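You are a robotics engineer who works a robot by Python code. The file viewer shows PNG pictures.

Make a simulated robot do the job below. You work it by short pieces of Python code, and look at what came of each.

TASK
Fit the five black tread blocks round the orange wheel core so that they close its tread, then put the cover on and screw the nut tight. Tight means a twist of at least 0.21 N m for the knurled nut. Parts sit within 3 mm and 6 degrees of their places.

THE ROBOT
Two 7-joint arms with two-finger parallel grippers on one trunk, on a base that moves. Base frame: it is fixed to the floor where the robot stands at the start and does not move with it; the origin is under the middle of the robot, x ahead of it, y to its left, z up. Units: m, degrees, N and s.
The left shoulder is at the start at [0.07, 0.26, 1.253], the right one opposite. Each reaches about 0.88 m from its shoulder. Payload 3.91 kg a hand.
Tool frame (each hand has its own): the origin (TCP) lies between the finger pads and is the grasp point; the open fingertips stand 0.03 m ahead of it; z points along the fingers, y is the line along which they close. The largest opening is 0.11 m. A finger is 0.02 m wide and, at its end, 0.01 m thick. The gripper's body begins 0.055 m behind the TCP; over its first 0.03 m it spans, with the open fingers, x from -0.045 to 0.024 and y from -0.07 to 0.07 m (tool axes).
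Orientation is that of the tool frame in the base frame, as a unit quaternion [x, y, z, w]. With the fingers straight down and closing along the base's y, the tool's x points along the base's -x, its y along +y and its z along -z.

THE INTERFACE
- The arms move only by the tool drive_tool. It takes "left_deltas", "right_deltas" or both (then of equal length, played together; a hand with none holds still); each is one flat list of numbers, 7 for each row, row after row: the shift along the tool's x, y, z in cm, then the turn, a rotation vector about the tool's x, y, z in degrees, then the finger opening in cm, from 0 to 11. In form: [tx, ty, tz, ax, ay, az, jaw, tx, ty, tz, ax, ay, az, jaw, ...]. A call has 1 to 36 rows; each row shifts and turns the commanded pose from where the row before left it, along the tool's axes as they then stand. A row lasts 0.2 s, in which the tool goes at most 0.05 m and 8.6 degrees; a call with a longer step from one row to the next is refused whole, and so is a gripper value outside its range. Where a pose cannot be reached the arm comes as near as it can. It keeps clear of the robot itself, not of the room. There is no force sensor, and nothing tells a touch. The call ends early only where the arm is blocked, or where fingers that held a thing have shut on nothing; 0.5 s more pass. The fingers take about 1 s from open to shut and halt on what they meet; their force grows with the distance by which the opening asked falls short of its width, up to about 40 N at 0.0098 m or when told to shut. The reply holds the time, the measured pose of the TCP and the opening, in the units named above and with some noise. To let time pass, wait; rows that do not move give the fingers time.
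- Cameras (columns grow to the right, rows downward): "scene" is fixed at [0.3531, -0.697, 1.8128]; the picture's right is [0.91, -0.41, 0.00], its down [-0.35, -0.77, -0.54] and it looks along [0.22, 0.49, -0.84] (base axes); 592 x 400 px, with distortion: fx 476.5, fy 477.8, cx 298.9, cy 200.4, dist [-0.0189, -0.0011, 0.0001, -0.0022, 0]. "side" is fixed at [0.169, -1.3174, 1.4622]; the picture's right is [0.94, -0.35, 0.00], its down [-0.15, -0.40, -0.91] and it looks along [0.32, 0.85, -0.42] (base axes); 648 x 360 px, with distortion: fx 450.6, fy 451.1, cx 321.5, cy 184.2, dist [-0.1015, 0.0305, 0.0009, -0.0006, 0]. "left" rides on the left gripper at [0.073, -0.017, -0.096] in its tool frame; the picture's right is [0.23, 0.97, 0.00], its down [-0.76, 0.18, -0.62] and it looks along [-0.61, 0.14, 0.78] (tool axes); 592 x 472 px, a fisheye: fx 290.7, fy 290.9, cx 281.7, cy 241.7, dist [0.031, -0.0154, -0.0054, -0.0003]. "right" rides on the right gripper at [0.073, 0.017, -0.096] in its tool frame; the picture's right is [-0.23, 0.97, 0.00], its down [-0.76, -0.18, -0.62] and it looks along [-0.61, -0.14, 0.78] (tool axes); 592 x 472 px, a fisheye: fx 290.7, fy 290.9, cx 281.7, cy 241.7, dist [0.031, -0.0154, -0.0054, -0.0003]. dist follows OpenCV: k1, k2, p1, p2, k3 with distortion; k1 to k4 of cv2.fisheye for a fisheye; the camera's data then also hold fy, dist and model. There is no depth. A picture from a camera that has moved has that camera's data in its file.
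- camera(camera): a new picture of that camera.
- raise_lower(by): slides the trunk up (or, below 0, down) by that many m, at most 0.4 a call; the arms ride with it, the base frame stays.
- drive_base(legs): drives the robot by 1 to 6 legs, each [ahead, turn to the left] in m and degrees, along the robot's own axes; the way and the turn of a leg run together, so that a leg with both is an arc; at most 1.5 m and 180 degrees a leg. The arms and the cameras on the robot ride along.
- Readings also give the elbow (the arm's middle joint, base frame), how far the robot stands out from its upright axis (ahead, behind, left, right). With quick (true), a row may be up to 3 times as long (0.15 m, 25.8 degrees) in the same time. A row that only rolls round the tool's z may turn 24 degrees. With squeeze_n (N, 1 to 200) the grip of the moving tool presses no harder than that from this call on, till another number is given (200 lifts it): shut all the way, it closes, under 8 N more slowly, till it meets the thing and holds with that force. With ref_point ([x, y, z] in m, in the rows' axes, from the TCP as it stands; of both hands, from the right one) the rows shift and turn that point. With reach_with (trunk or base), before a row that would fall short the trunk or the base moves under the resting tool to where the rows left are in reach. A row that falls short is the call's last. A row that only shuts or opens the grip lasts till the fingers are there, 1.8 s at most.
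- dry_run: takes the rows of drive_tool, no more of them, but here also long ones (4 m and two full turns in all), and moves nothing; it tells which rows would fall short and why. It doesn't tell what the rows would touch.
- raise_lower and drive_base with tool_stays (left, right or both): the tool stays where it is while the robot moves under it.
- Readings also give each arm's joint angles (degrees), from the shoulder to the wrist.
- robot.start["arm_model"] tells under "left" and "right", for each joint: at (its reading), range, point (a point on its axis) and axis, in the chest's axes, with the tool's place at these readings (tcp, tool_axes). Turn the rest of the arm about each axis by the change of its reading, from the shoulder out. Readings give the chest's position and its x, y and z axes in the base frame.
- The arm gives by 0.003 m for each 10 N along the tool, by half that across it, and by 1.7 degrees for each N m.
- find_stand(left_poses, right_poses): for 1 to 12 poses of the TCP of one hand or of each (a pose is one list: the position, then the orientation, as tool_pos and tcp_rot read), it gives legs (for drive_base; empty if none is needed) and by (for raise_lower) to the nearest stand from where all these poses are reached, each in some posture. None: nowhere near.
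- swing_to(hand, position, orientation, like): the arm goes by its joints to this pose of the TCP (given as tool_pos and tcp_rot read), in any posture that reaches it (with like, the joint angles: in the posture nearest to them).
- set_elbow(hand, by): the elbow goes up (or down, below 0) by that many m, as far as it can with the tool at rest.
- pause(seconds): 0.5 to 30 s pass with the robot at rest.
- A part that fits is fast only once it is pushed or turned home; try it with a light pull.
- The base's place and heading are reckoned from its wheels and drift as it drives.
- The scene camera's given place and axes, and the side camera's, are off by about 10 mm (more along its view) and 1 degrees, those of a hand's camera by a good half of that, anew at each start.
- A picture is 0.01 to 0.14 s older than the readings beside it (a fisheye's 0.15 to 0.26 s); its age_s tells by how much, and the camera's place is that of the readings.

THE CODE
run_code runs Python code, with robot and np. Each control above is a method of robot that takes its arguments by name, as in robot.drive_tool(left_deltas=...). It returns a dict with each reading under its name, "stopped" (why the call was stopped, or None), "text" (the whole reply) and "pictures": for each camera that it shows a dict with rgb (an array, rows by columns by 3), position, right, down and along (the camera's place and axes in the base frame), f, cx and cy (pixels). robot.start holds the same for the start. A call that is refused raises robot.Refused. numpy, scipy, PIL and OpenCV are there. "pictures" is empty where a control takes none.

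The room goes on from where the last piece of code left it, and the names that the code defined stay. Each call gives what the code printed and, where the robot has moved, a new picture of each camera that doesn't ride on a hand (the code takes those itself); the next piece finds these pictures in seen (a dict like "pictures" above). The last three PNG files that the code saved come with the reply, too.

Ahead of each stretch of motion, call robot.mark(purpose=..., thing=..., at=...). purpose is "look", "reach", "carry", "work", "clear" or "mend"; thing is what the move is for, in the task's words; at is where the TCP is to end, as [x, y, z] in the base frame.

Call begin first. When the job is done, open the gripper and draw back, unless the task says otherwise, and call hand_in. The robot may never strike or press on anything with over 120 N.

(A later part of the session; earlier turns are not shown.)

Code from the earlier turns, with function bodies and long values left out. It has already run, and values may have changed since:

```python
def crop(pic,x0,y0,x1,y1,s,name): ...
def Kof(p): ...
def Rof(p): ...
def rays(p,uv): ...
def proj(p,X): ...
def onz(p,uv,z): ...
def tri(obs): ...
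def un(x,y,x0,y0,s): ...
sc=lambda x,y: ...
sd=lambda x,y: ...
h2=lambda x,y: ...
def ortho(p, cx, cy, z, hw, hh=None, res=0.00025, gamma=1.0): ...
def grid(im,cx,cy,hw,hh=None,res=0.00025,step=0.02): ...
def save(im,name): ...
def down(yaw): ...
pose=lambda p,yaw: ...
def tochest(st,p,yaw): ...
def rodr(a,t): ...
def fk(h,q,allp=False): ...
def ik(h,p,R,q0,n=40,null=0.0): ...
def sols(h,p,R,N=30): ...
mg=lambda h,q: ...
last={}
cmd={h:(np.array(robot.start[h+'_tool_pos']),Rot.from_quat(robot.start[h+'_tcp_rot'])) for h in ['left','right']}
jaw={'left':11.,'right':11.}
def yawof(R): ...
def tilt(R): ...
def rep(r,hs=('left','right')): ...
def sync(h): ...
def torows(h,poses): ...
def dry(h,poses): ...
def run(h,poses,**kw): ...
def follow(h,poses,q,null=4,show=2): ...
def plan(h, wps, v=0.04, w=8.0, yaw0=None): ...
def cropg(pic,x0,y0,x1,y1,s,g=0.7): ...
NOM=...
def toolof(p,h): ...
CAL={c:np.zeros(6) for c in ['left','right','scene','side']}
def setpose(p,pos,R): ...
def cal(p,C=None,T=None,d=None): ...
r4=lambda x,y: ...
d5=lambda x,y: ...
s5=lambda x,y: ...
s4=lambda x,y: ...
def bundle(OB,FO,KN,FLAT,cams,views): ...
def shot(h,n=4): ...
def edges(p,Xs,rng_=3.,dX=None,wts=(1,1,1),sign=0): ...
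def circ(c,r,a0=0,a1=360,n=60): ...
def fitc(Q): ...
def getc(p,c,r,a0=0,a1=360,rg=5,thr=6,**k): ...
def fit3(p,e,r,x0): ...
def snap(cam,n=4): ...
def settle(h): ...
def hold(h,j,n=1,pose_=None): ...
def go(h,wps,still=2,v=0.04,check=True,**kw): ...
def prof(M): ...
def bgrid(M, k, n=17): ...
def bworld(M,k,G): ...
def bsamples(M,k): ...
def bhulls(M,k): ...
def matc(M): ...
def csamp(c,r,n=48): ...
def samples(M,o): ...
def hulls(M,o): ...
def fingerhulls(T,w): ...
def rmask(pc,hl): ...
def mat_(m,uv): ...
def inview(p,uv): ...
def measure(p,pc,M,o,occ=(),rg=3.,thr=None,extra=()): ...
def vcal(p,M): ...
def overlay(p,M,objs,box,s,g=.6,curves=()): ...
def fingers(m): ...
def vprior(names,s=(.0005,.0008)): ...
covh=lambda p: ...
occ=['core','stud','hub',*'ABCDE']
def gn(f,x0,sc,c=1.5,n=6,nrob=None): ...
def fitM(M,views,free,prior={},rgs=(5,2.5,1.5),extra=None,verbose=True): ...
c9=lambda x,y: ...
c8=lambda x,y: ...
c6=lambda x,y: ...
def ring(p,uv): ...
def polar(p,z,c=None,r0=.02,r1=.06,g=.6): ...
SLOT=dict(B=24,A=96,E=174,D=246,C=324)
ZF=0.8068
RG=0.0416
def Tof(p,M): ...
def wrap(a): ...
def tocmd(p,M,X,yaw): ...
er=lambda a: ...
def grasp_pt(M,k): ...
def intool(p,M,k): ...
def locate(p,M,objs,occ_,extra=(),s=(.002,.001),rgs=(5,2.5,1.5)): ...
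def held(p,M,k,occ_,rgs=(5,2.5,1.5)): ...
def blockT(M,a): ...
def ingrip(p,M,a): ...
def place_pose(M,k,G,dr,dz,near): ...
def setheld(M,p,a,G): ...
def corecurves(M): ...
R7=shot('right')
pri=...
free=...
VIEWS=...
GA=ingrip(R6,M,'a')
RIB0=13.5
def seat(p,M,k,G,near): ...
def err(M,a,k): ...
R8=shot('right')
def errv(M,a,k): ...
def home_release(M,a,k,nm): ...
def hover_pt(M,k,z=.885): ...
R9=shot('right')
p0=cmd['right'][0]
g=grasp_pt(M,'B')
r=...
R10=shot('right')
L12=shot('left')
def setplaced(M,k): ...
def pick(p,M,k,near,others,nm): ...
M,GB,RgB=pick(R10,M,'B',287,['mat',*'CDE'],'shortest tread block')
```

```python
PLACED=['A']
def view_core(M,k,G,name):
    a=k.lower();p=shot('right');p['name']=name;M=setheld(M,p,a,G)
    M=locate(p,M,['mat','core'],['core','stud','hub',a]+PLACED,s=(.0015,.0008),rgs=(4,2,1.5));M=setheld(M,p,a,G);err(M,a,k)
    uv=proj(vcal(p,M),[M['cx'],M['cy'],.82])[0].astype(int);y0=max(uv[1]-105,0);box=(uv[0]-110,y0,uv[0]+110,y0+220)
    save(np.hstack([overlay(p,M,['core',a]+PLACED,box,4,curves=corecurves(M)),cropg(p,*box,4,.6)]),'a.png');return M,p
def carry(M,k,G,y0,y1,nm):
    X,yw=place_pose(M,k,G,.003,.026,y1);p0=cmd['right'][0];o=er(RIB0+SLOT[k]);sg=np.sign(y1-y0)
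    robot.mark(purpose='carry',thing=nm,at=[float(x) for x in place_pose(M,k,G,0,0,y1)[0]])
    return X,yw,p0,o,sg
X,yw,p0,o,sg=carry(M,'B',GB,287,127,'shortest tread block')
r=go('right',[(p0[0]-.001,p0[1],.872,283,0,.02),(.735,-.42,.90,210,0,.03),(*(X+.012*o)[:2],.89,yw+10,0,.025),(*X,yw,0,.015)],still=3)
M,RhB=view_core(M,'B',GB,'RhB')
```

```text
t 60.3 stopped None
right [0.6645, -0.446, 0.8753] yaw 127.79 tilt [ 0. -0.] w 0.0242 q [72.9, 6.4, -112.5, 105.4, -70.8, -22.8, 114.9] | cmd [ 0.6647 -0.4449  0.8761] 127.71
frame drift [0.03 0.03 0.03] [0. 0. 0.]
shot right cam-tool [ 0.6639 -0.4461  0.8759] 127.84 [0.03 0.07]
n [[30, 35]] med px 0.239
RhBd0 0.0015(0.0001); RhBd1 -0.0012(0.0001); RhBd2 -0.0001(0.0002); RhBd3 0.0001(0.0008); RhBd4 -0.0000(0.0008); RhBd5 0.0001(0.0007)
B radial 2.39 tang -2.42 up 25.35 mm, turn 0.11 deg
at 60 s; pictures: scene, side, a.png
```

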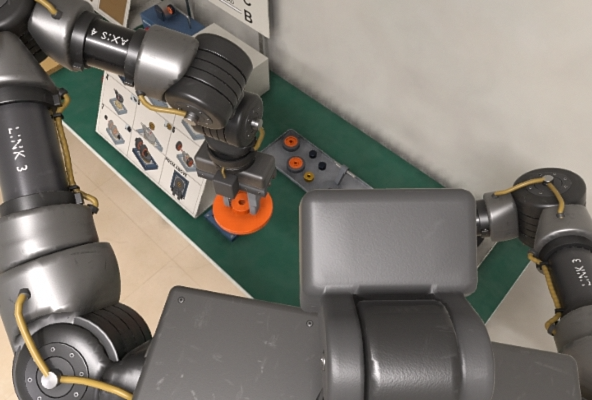

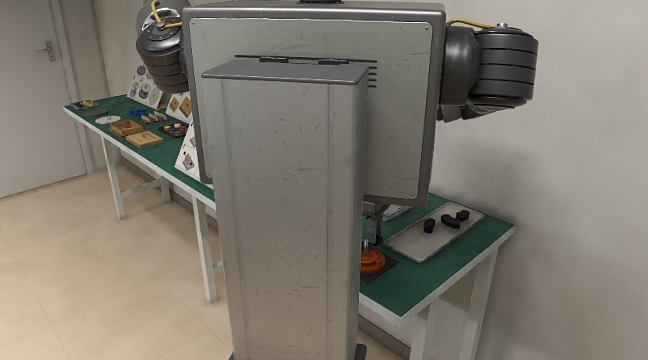

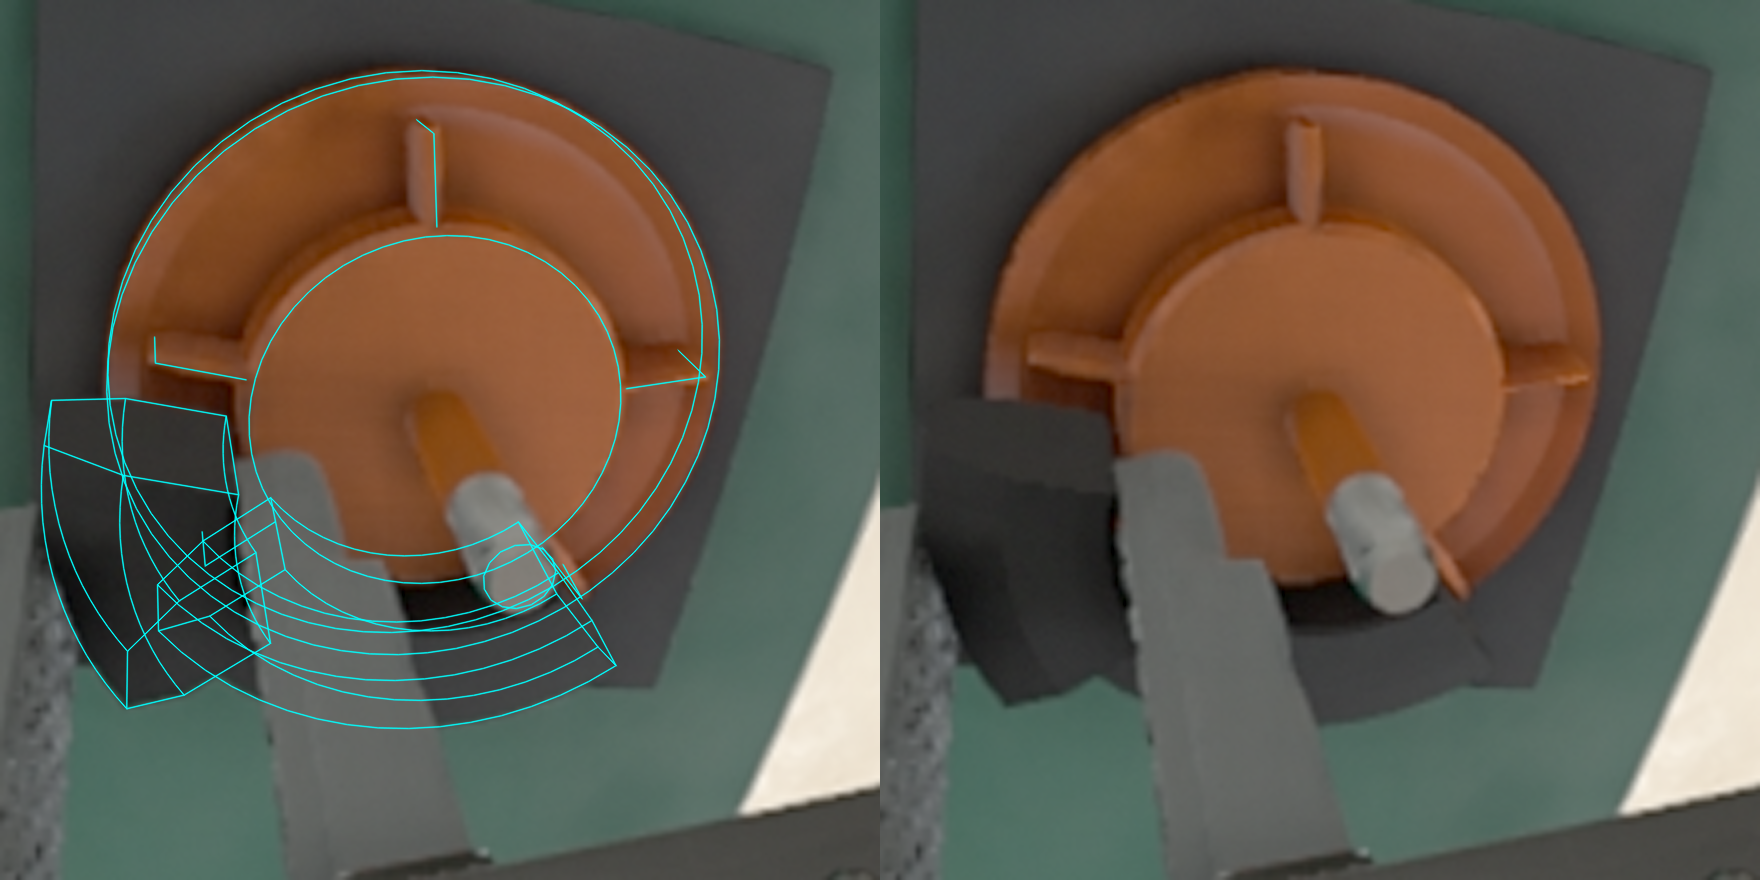

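```python
M0=dict(M);M0.update(Ax=.8112,Ay=-.4414,Aa=192.82);M0.pop('Az')
pri.update(vprior(['RhB','R10','RgB']));free=free+[k for k in pri if k not in free]
hA=bhulls(M,'A')
VIEWS+=[(RhB,['mat'],['core','stud'],hA+bhulls(M,'b')),(R10,['mat',*'BCDE'],['core','stud',*'BCDE'],hA),(RgB,['mat',*'CDE'],['core','stud',*'CDE'],hA)]
M0=fitM(M0,VIEWS,free,pri,rgs=(2,1.5),extra=fingers)
M.update({k:v for k,v in M0.items() if k not in('Ax','Ay','Aa')})
for c in NOM:CAL[c]=np.array([M[c+str(i)] for i in range(6)])
M=held(RgB,M,'B',occ);GB=ingrip(RgB,M,'b');print(GB[0])
M=setheld(M,RhB,'b',GB)
M=fitM(M,[(RhB,['core'],['stud','hub','b','A'])],['cx','cy'],rgs=(2,1.5));err(M,'b','B')
cc=np.array([M['cx'],M['cy']]);save(polar(vcal(RhB,M),.8178),'a.png')
```

```text
n [[46, 52, 38, 43, 34, 23], [37, 48, 39, 49, 48, 48, 46], [37, 52, 53, 48, 48], [29, 46, 40, 48, 40], [26, 31], [30], [25, 46, 43, 48, 48], [26, 48, 43, 44]] med px 0.130
ri 0.0307(0.0001); ro 0.0541(0.0001); H 0.0229(0.0001); ch 0.0046(0.0001); zt 0.8025(0.0006); mx 0.6288(0.0002); my -0.4708(0.0003); ma 21.5157(0.0787); ms 0.1255(0.0002); mz 0.7993(0.0005); cx 0.6288(0.0002); cy -0.4708(0.0003); cR 0.0501(0.0001); cz0 0.8021(0.0005); cz1 0.8091(0.0005); Ax 0.8111(0.0003); Ay -0.4412(0.0003); Aa 192.7550(0.1309); Bx 0.8481(0.0003); By -0.3999(0.0003); Ba 197.0562(0.1295); Cx 0.8969(0.0003); Cy -0.4286(0.0003); Ca 134.8853(0.1041); Dx 0.9770(0.0005); Dy -0.3984(0.0004); Da 194.5060(0.1167); Ex 0.9831(0.0005); Ey -0.3544(0.0004); Ea 285.2365(0.1918); left0 -0.0040(0.0003); left1 -0.0022(0.0002); left2 0.0033(0.0004); left3 -0.0076(0.0014); left4 0.0014(0.0015); left5 0.0166(0.0011); right0 0.0019(0.0002); right1 -0.0002(0.0002); right2 -0.0060(0.0004); right3 -0.0093(0.0007); right4 -0.0052(0.0008); right5 0.0025(0.0012); R3d0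 0.0000(0.0003); R3d1 -0.0006(0.0003); R3d2 -0.0003(0.0003); R3d3 -0.0009(0.0007); R3d4 0.0006(0.0006); R3d5 0.0006(0.0005); R4d0 0.0001(0.0002); R4d1 0.0002(0.0002); R4d2 -0.0004(0.0002); R4d3 -0.0000(0.0007); R4d4 -0.0026(0.0005); R4d5 -0.0026(0.0004); L10d0 0.0001(0.0005); L10d1 0.0002(0.0004); L10d2 -0.0000(0.0005); L10d3 0.0001(0.0008); L10d4 0.0001(0.0008); L10d5 0.0003(0.0007); R6d0 -0.0003(0.0002); R6d1 -0.0003(0.0002); R6d2 0.0001(0.0002); R6d3 -0.0003(0.0007); R6d4 -0.0003(0.0005); R6d5 0.0002(0.0004); R7d0 -0.0005(0.0002); R7d1 0.0004(0.0003); R7d2 -0.0005(0.0002); R7d3 0.0001(0.0008); R7d4 0.0003(0.0008); R7d5 -0.0000(0.0007); fx -0.0005(0.0001); fy 0.0005(0.0001); fz 0.0000(0.0003); eb -0.0419(0.0330); rm 0.0446(0.0002); gap 0.0015(0.0001); RhBd0 0.0011(0.0002); RhBd1 -0.0005(0.0003); RhBd2 -0.0000(0.0003); RhBd3 0.0000(0.0008); RhBd4 -0.0002(0.0008); RhBd5 0.0001(0.0007); R10d0 -0.0004(0.0002); R10d1 0.0005(0.0002); R10d2 0.0004(0.0002); R10d3 0.0010(0.0007); R10d4 0.0002(0.0005); R10d5 0.0018(0.0005); RgBd0 -0.0002(0.0002); RgBd1 0.0002(0.0002); RgBd2 0.0007(0.0002); RgBd3 0.0006(0.0007); RgBd4 0.0021(0.0005); RgBd5 -0.0003(0.0005)
n [[21]] med px 0.096
bx 0.8481(0.0001); by -0.4000(0.0003); ba 196.9919(0.2787); bz 0.8025(0.0003); brx -0.4591(0.9753); bry -0.1386(0.7861)
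in tool (array([-0.7 , -0.36, 43.3 ]), np.float64(-0.21))
[-0.0009  0.0412  0.0434]
n [[35]] med px 0.153
cx 0.6289(0.0001); cy -0.4710(0.0001)
B radial 2.48 tang -2.11 up 25.44 mm, turn 0.11 deg
at 60 s; pictures: a.png
```

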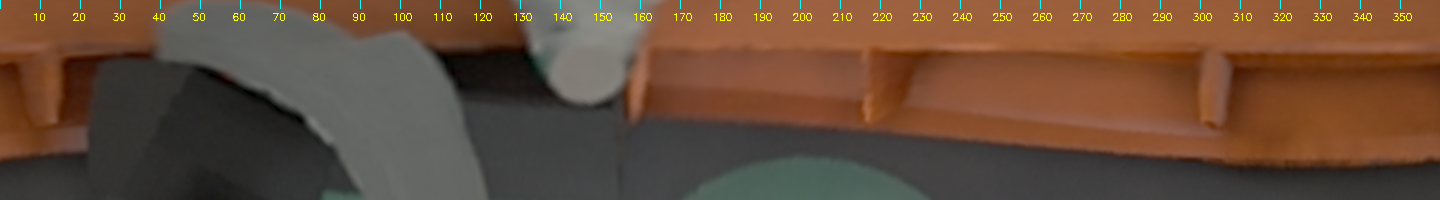

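```python
def seat(p,M,k,G,near):
    w_=[]
    for dr,dz,v in [(.0028,.021,.005),(.002,.013,.006),(.001,.005,.004),(-.0004,.0004,.003)]:
        X,yw=tocmd(p,M,*place_pose(M,k,G,dr,dz,near));w_.append((*X,yw,0,v))
    return go('right',w_,still=2)
r=seat(RhB,M,'B',GB,127);print(r['chest axes'][2])
M,RsB=view_core(M,'B',GB,'RsB')
```

```text
t 62.2 stopped None
right [0.6611, -0.4457, 0.8508] yaw 127.79 tilt [0.15 0.05] w 0.0242 q [70.0, 5.8, -113.6, 101.5, -68.7, -24.6, 111.5] | cmd [ 0.6612 -0.445   0.8511] 127.60
[0.0, 0.0003, 1.0]
frame drift [0.02 0.02 0.02] [0. 0. 0.]
shot right cam-tool [ 0.6624 -0.4451  0.8502] 127.82 [ 0.12 -0.  ]
n [[27, 31]] med px 0.086
RsBd0 -0.0003(0.0001); RsBd1 -0.0009(0.0001); RsBd2 -0.0004(0.0001); RsBd3 0.0000(0.0007); RsBd4 0.0000(0.0008); RsBd5 0.0002(0.0007)
B radial -0.37 tang 0.43 up 0.04 mm, turn 0.11 deg
at 62 s; pictures: scene, side, a.png
```

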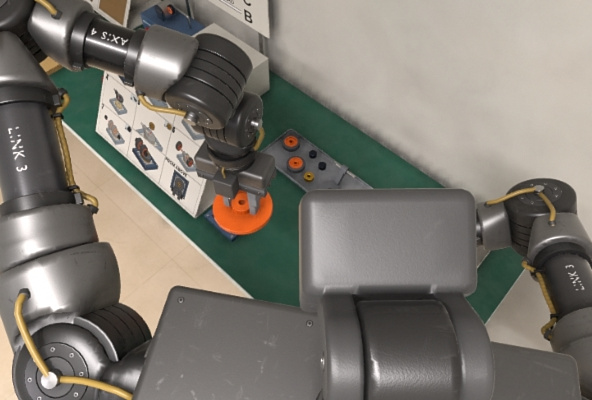

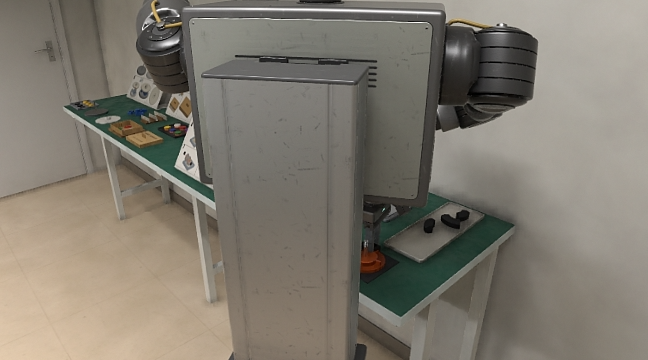

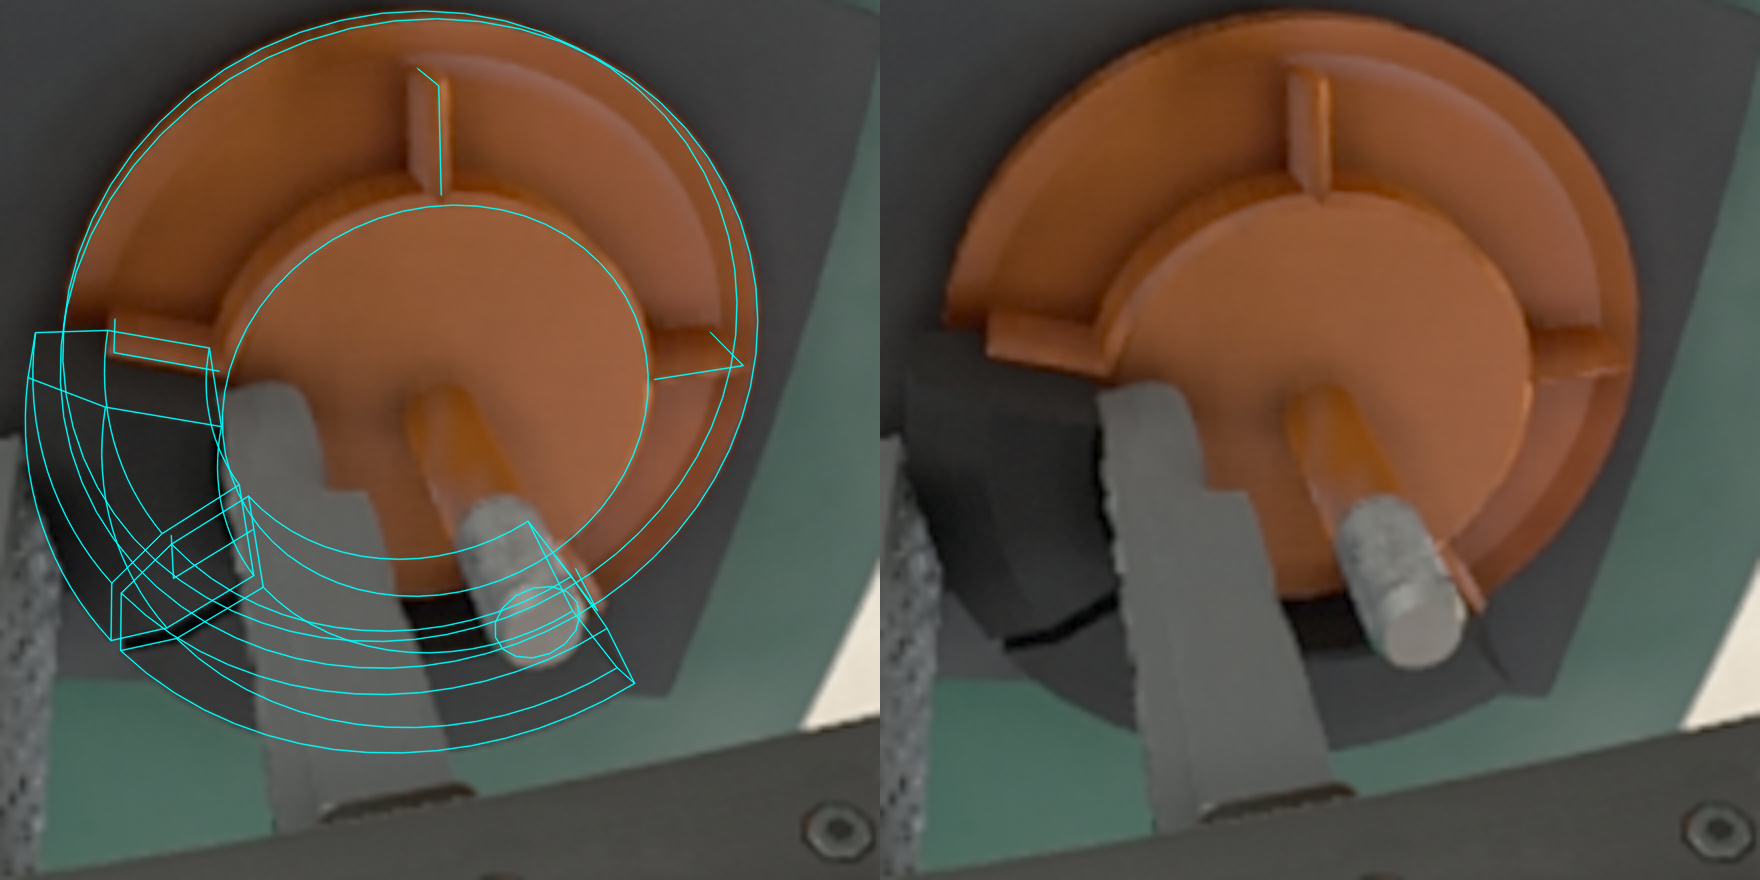

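```python
def dryseq(h,pts):
    out=[];p,R=cmd[h];y=pts[0][1]
    for X,yw in pts:
        n=max(1,int(np.ceil(abs(yw-y)/90)))
        for i in range(1,n+1):out.append((p+(np.array(X)-p)*i/n,down(y+(yw-y)*i/n),3.5))
        p=np.array(X,float);y=yw
    print(len(out),robot.dry_run(**{h+'_deltas':torows(h,out)})['text'])
sl=lambda k,z:np.array([M['cx'],M['cy'],z])+RG*er(RIB0+SLOT[k])
up=(cmd['right'][0]+[0,0,.05],127.6)
for k,a,b in [('C',224.9,67.5),('C',44.9,247.5),('E',15.2,277.5),('D',284.5,349.5)]:
    print(k,a,b,end=' ');dryseq('right',[up,(hover_pt(M,k),a),(grasp_pt(M,k),a),(hover_pt(M,k),a),(sl(k,.89),b),(sl(k,.85),b)])
```

```text
C 224.9 67.5 8 right hand would fall short: row 7 (row 7: joint 5, 7 at its end (1 is at the shoulder); short by 0.009 m and 6.0 degrees; another posture of the arm reaches the last pose; with reach_with the robot looks for a place from which the rows are in reach)
C 44.9 247.5 8 every row is in reach
E 15.2 277.5 9 every row is in reach
D 284.5 349.5 7 every row is in reach
at 62 s; pictures: scene, side
```

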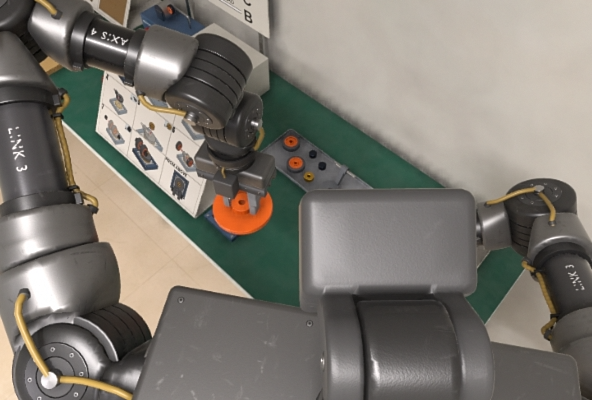

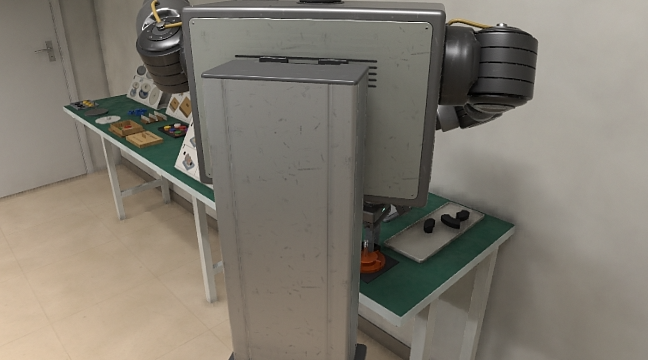

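```python
OFFS=dict(C=11.)
def grasp_pt(M,k):return np.array([M[k+'x'],M[k+'y'],M['zt']+0.0423])+RG*er(M[k+'a']+OFFS.get(k,0))
def pick(p,M,k,near,others,nm):
    g=grasp_pt(M,k);yw=near+wrap(2*(M[k+'a']+OFFS.get(k,0)+90-near))/2;g=g+down(yw).apply([.0005,0,0])+[0,0,.0002]
    X,_=tocmd(p,M,g,yw);X=(X+g)/2
    r=go('right',[(*X,yw,jaw['right'],0.011)],still=1)
    a=shot('right',2);a['name']='Rp'+k;M=locate(a,M,[k],occ,s=(.003,.0005),rgs=(5,2.5));tp,tR=Tof(a,M);d=tR.inv().apply(grasp_pt(M,k)-tp)*1e3;print('before closing',d)
    n=len(measure(a,vcal(a,M),M,k,occ,1.0)[0])
    if n<15 or abs(d[0])>3.5 or abs(d[1])>2.5:
        save(overlay(a,M,[k],(0,0,592,330),3),'a.png');raise Exception('not as expected %d'%n)
    r=run('right',hold('right',0,2),squeeze_n=20)
    b=shot('right');b['name']='Rg'+k
    if others:M=locate(b,M,others,occ,s=(.001,.001))
    M=held(b,M,k,occ);save(overlay(b,M,[k.lower()]+others,(0,40,592,300),3),'a.png')
    return M,ingrip(b,M,k.lower()),b
slC=lambda z:np.array([M['cx'],M['cy'],z])+RG*er(RIB0+SLOT['C']+11)
dryseq('right',[up,(hover_pt(M,'C'),236),(grasp_pt(M,'C'),236),(hover_pt(M,'C'),236),(slC(.89),78.5),(slC(.85),78.5)])
dryseq('right',[up,(hover_pt(M,'C'),236),(grasp_pt(M,'C'),236),(hover_pt(M,'C'),236),(slC(.878),74),(slC(.85),74)])
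```

```text
8 every row is in reach
8 every row is in reach
at 62 s; pictures: scene, side
```

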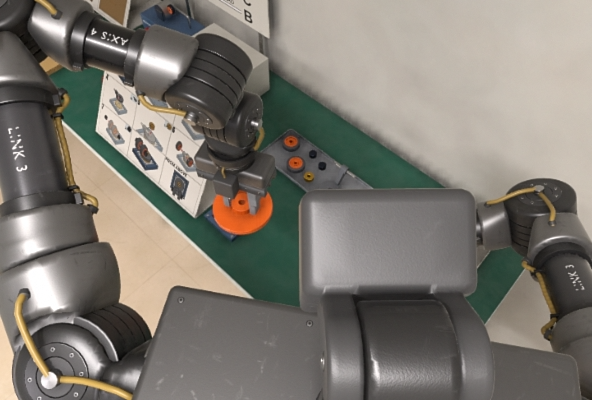

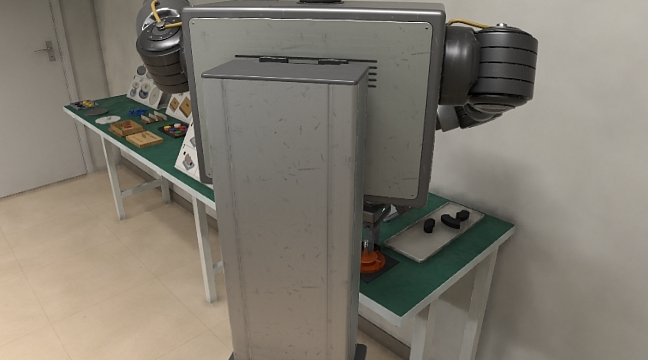

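```python
def release_to(M,k,nm,y0,k2,y2,nm2,mid):
    p0,R=cmd['right']
    robot.mark(purpose='clear',thing=nm,at=[float(p0[0]),float(p0[1]),.90])
    run('right',[(p0,R,3.3)]);M=setplaced(M,k);PLACED.append(k)
    robot.mark(purpose='reach',thing=nm2,at=[float(x) for x in grasp_pt(M,k2)])
    r=go('right',[(p0[0],p0[1],.872,y0,3.3,.015)]+mid+[(*hover_pt(M,k2,.88),y2,3.7)],still=3)
    p=shot('right');p['name']='Ra'+k2;rest=[q for q in 'ABCDE' if q not in PLACED]
    M=locate(p,M,rest,occ,s=(.0015,.0008));print(Tof(p,M)[0],intool(p,M,k2))
    save(overlay(p,M,['core',*'ABCDE'],(0,0,592,300),3),'a.png');return M,p
M,RaC=release_to(M,'B','shortest tread block',127.6,'C',235.9,'72 degree tread block',[(.685,-.432,.895,140,3.7,.025),(.78,-.415,.905,195,3.7)])
L13=shot('left');save(cropg(L13,370,90,470,190,8,.6),'b.png')
```

```text
t 63.0 stopped None
right [0.661, -0.4455, 0.8508] yaw 127.79 tilt [ 0. -0.] w 0.0333 q [70.0, 5.7, -113.6, 101.5, -68.7, -24.5, 111.5] | cmd [ 0.6612 -0.445   0.8511] 127.60
t 67.7 stopped None
right [0.8628, -0.4046, 0.8803] yaw -124.05 tilt [-0.26 -0.01] w 0.0366 q [83.6, 20.1, -123.9, 87.4, -53.6, -4.3, -24.3] | cmd [ 0.8625 -0.4053  0.88  ] -124.10
frame drift [0.03 0.04 0.04] [0. 0. 0.]
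shot right cam-tool [ 0.8629 -0.4052  0.8789] -123.95 [-0.21 -0.01]
n [[46, 43, 29]] med px 0.140
RaCd0 0.0004(0.0001); RaCd1 -0.0002(0.0001); RaCd2 0.0001(0.0001); RaCd3 -0.0005(0.0008); RaCd4 -0.0001(0.0007); RaCd5 -0.0002(0.0005)
[ 0.8632 -0.4051  0.8797] (array([ 7.6 ,  0.52, 77.2 ]), np.float64(-11.11))
frame drift [0.03 0.03 0.03] [0. 0. 0.]
shot left cam-tool [ 0.4681 -0.2714  1.1796] -135.88 [ 0.02 -0.09]
at 68 s; pictures: scene, side, a.png, b.png
```

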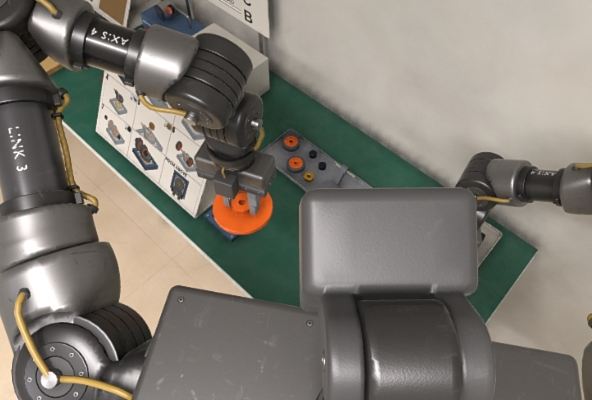

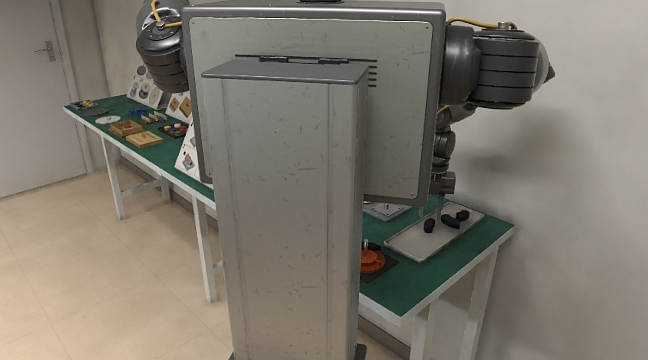

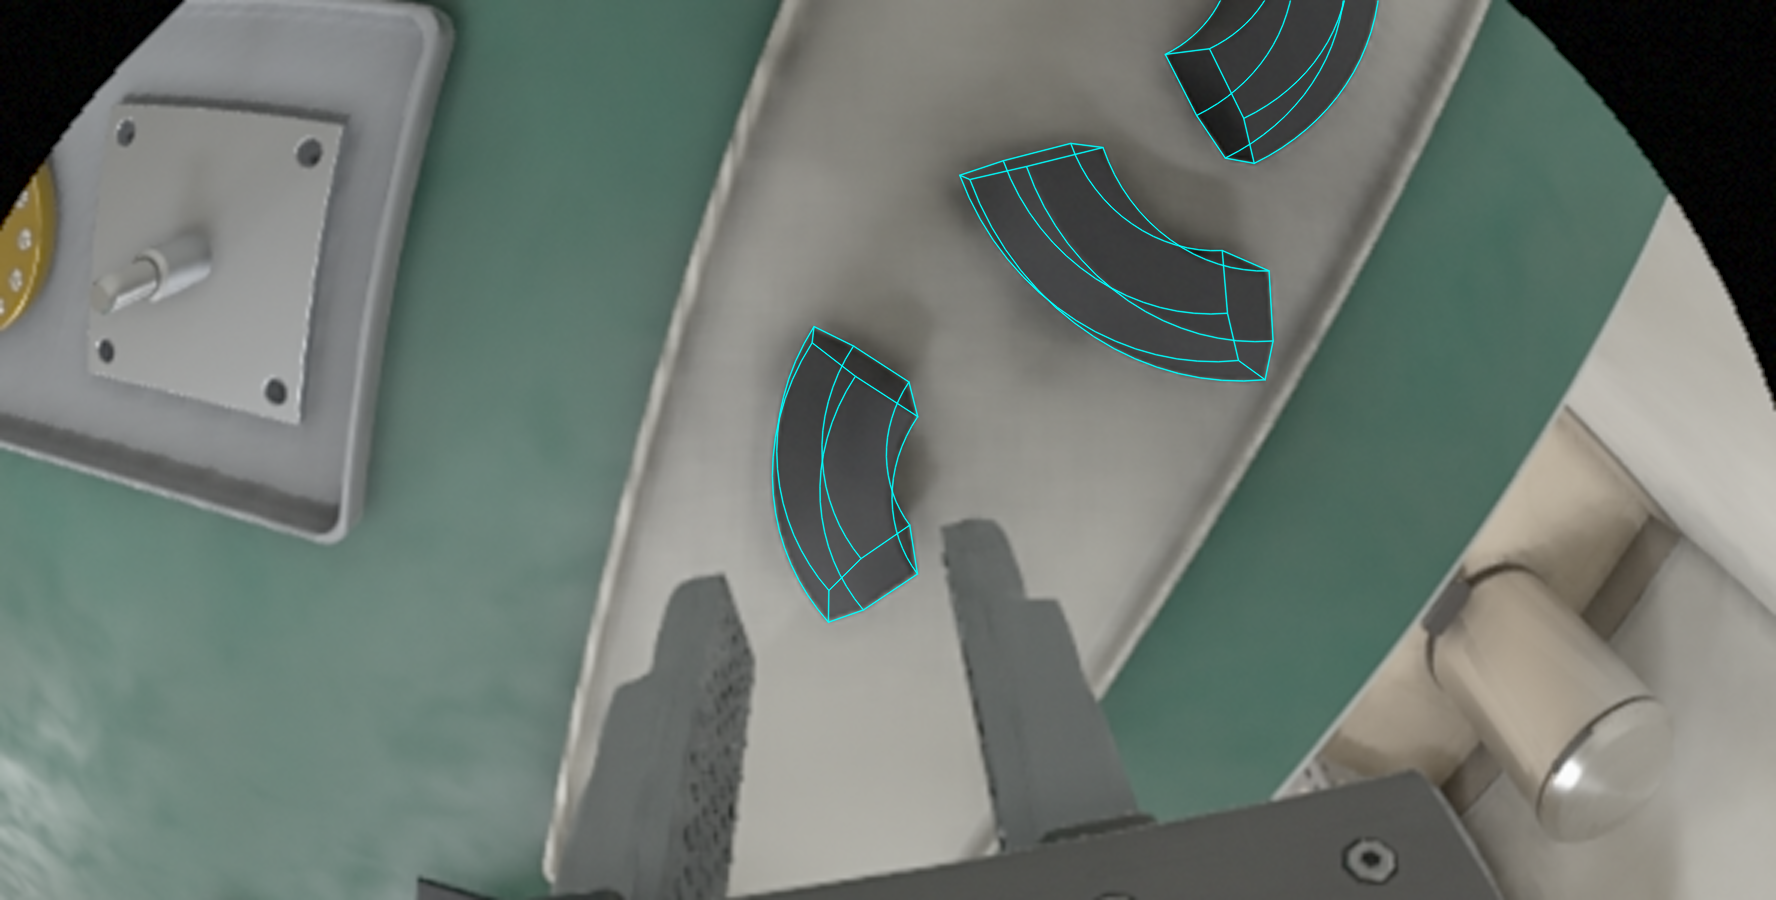

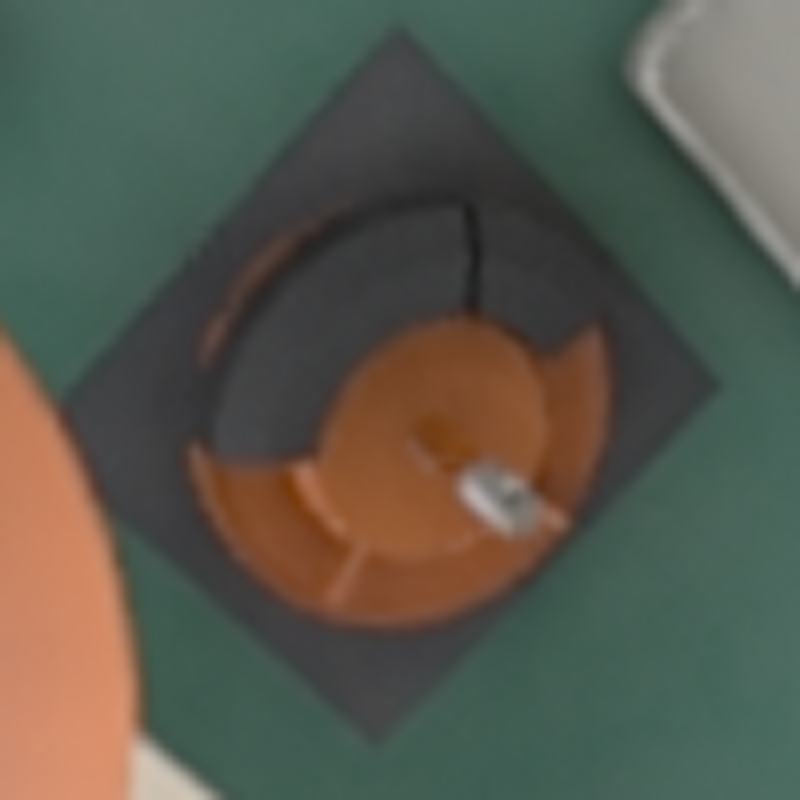

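```python
M,GC,RgC=pick(RaC,M,'C',236,[*'DE'],'');print(GC[0])
import shutil;shutil.copy('a.png','b.png')
assert 0.023<last['right_width']<0.0255
X,yw,p0,o,sg=carry(M,'C',GC,236,78,'72 degree tread block');print(X,yw)
r=go('right',[(p0[0]-.001,p0[1],.875,233,0,.02),(.765,-.45,.895,160,0,.03),(*(X+.012*o)[:2],.886,yw+10,0,.025),(*X,yw,0,.015)],still=3)
M,RhC=view_core(M,'C',GC,'RhC')
```

```text
t 69.1 stopped None
right [0.8619, -0.4034, 0.8439] yaw -124.05 tilt [-0.26 -0.01] w 0.0366 q [79.6, 18.5, -124.7, 82.2, -51.1, -4.8, -26.9] | cmd [ 0.8624 -0.405   0.8452] -124.11
frame drift [0.04] [0. 0. 0.]
shot right cam-tool [ 0.8617 -0.4046  0.8444] -124.05 [-0.2   0.04]
n [[38]] med px 0.149
RpCd0 0.0003(0.0001); RpCd1 -0.0002(0.0001); RpCd2 0.0028(0.0002); RpCd3 -0.0000(0.0005); RpCd4 0.0000(0.0005); RpCd5 -0.0002(0.0005)
before closing [-0.6882  0.9261  2.096 ]
t 70.4 stopped None
right [0.8618, -0.4033, 0.8436] yaw -124.05 tilt [-0.06  0.36] w 0.0244 q [79.6, 18.6, -124.7, 82.3, -50.9, -5.2, -26.9] | cmd [ 0.8624 -0.405   0.8452] -124.11
frame drift [0.07 0.06 0.07] [0. 0. 0.]
shot right cam-tool [ 0.8621 -0.4043  0.8443] -124.07 [-0.07  0.28]
n [[44, 27]] med px 0.170
RgCd0 0.0006(0.0000); RgCd1 -0.0008(0.0001); RgCd2 0.0004(0.0002); RgCd3 -0.0007(0.0010); RgCd4 0.0001(0.0009); RgCd5 0.0011(0.0008)
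n [[16]] med px 0.118
cx 0.8962(0.0003); cy -0.4283(0.0002); ca 134.6825(0.2407); cz 0.8018(0.0006); crx -0.5648(1.1026); cry 0.7090(0.5603)
in tool (array([ 7.24,  0.61, 42.56]), np.float64(-11.32))
[-0.0009  0.0414  0.0419]
[ 0.9393 -0.4384  0.8754] 78.82174655012409
t 76.3 stopped None
right [0.9385, -0.4367, 0.8754] yaw 78.88 tilt [-0.09 -0.07] w 0.0243 q [72.5, 32.3, -101.3, 80.2, -67.0, -10.9, 112.2] | cmd [ 0.9393 -0.4384  0.8754] 78.82
frame drift [0.07 0.05 0.05] [0. 0. 0.]
shot right cam-tool [ 0.9393 -0.4376  0.875 ] 78.97 [-0.1   0.06]
n [[0, 1]] med px 0.003
RhCd0 0.0000(0.0015); RhCd1 0.0002(0.0004); RhCd2 0.0000(0.0015); RhCd3 0.0000(0.0008); RhCd4 -0.0000(0.0008); RhCd5 -0.0000(0.0008)
C radial -0.09 tang 0.03 up 25.88 mm, turn 0.10 deg
at 76 s; pictures: scene, side, b.png, a.png
```

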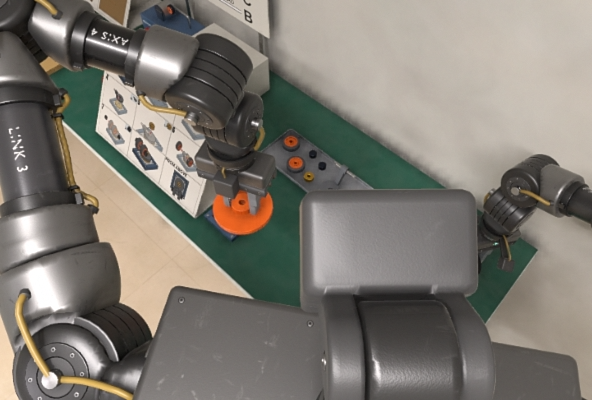

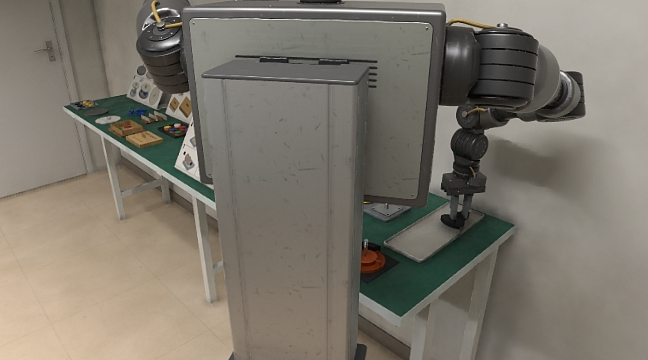

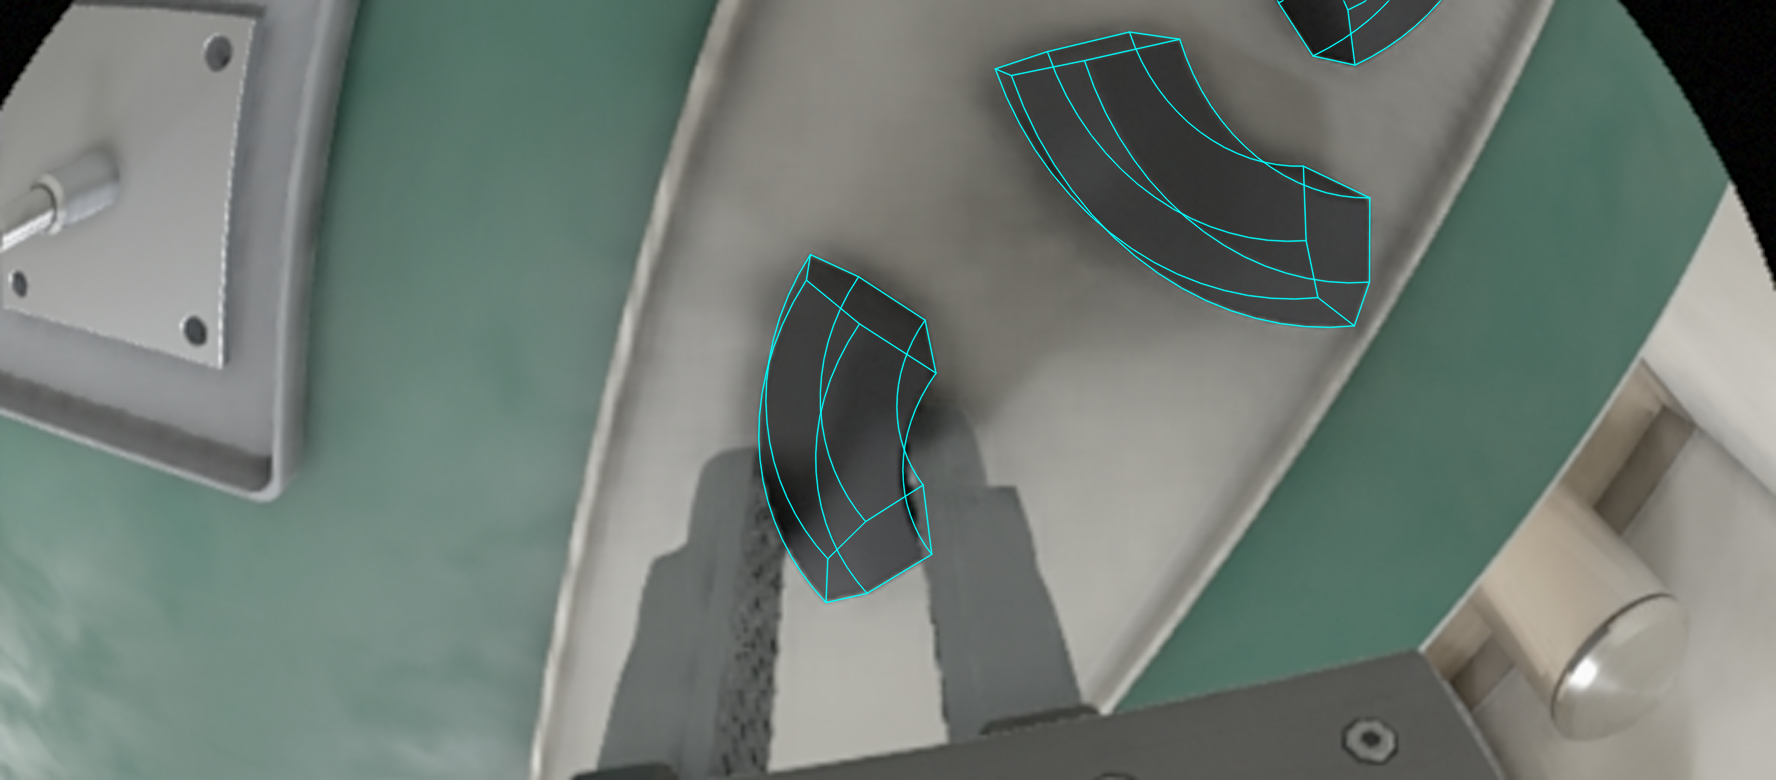

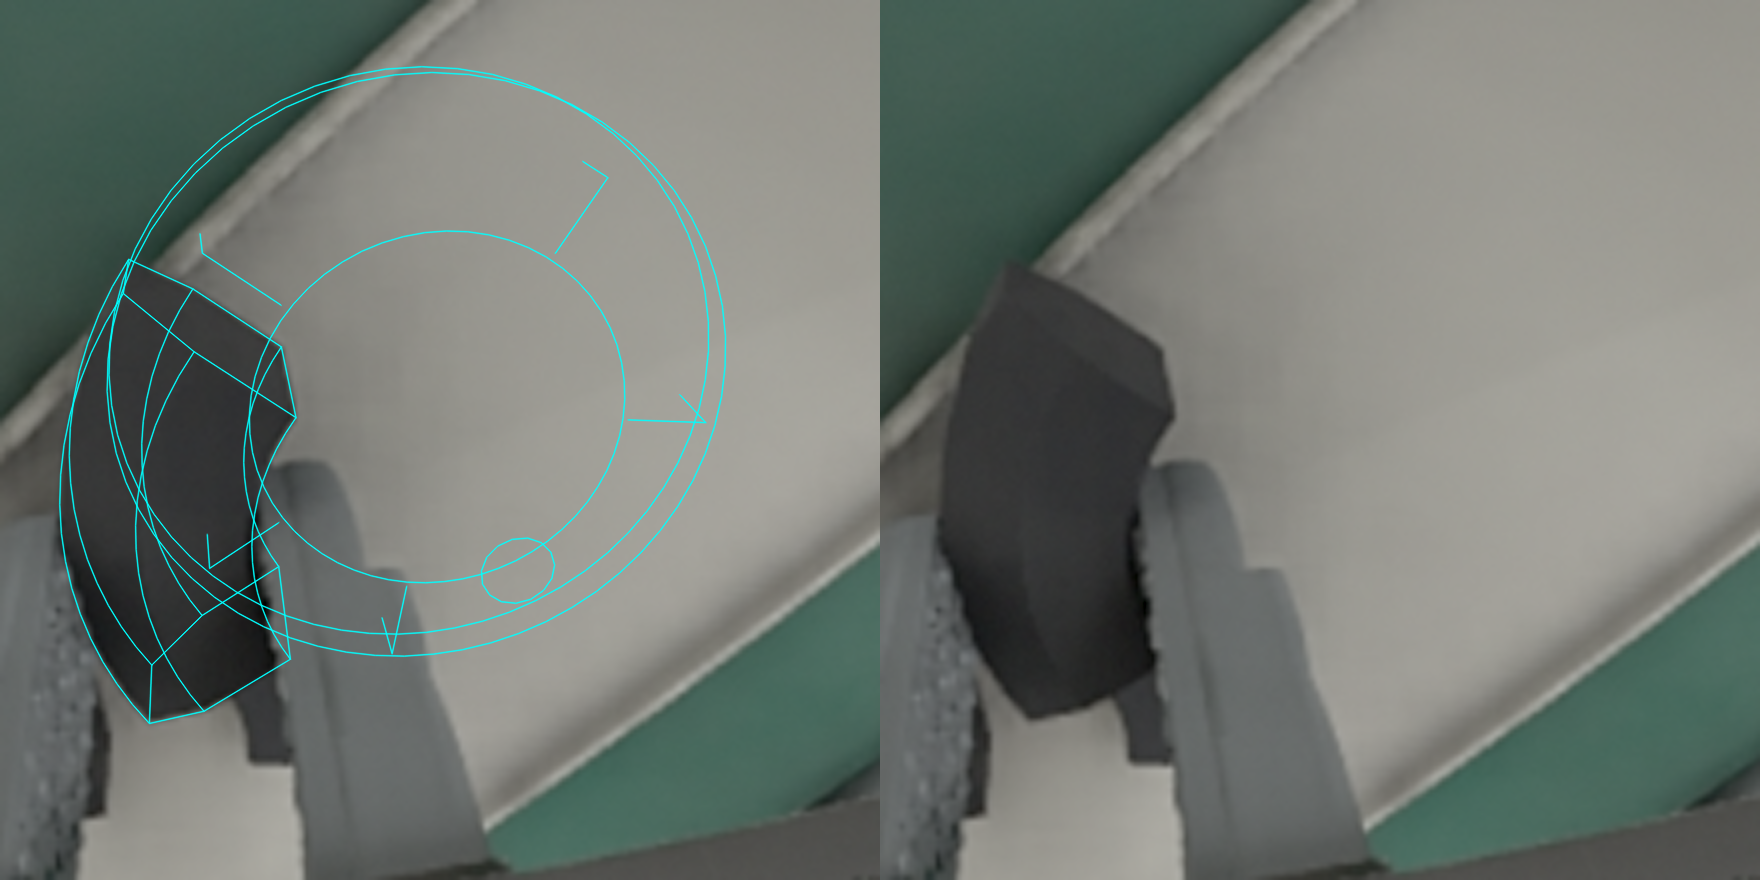

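```python
HN=dict(A='a',B='b',C='k',D='d',E='e')
for s_ in ['x','y','z','a','w','rx','ry']:M['k'+s_]=M.pop('c'+s_)
M.update(cx=0.6289,cy=-0.4710)
def held(p,M,k,occ_,rgs=(5,2.5,1.5)):
    a=HN[k];M=dict(M)
    for s in 'xyaw':M[a+s]=M[k+s]
    M[a+'z']=M['zt'];pr={a+'z':(M['zt'],.0005),a+'rx':(0,.7),a+'ry':(0,.7)}
    M=fitM(M,[(p,[a],[o for o in occ_ if o!=k])],[a+'x',a+'y',a+'a']+list(pr),pr,rgs=rgs);print('in tool',intool(p,M,a));return M
def view_core(M,k,G,name):
    a=HN[k];p=shot('right');p['name']=name;M=setheld(M,p,a,G)
    M=locate(p,M,['mat','core'],['core','stud','hub',a]+PLACED,s=(.0015,.0008),rgs=(4,2,1.5));M=setheld(M,p,a,G);err(M,a,k)
    uv=proj(vcal(p,M),[M['cx'],M['cy'],.82])[0].astype(int);y0=max(uv[1]-105,0);box=(uv[0]-110,y0,uv[0]+110,y0+220)
    save(np.hstack([overlay(p,M,['core',a]+PLACED,box,4,curves=corecurves(M)),cropg(p,*box,4,.6)]),'a.png');return M,p
M=held(RgC,M,'C',occ);GC=ingrip(RgC,M,'k');print(GC[0],last['right_elbow'])
X,yw=place_pose(M,'C',GC,.003,.026,78);o=er(RIB0+SLOT['C']);print(X,yw)
assert np.linalg.norm(X[:2]-[.629,-.471])<.05
robot.mark(purpose='mend',thing='72 degree tread block',at=[float(x) for x in X])
r=go('right',[(.90,-.443,.89,79,0,.03),(*(X+.03*o)[:2],.886,yw,0,.04),(*X,yw,0,.015)],still=3)
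M,RhC=view_core(M,'C',GC,'RhC2')
L14=shot('left');save(overlay({**L14,'name':'L10'},M,['D'],(450,0,592,140),7),'b.png')
```

```text
n [[27]] med px 0.154
kx 0.8964(0.0001); ky -0.4282(0.0001); ka 134.6561(0.1924); kz 0.8022(0.0002); krx -0.4209(0.4423); kry 0.4206(0.3947)
in tool (array([ 7.47,  0.66, 42.14]), np.float64(-11.35))
[-0.0007  0.0414  0.0416] [0.9842, -0.6475, 1.2375]
[ 0.6722 -0.4809  0.8749] 78.84691928345069
t 79.0 stopped None
right [0.6727, -0.4802, 0.8718] yaw 78.97 tilt [-0.09 -0.07] w 0.0243 q [71.5, 9.8, -113.7, 111.7, -71.3, -26.6, 166.3] | cmd [ 0.6722 -0.4809  0.8749] 78.85
frame drift [0.04 0.04 0.04] [0. 0. 0.]
shot right cam-tool [ 0.6731 -0.48    0.8714] 79.04 [-0.17  0.02]
n [[24, 23]] med px 0.124
RhC2d0 -0.0005(0.0001); RhC2d1 -0.0012(0.0001); RhC2d2 0.0002(0.0003); RhC2d3 0.0000(0.0008); RhC2d4 0.0000(0.0008); RhC2d5 -0.0002(0.0007)
C radial 3.37 tang -0.38 up 22.87 mm, turn 0.14 deg
frame drift [0.03 0.03 0.03] [0. 0. 0.]
shot left cam-tool [ 0.468  -0.2714  1.1798] -135.89 [ 0.03 -0.07]
at 79 s; pictures: scene, side, a.png, b.png
```

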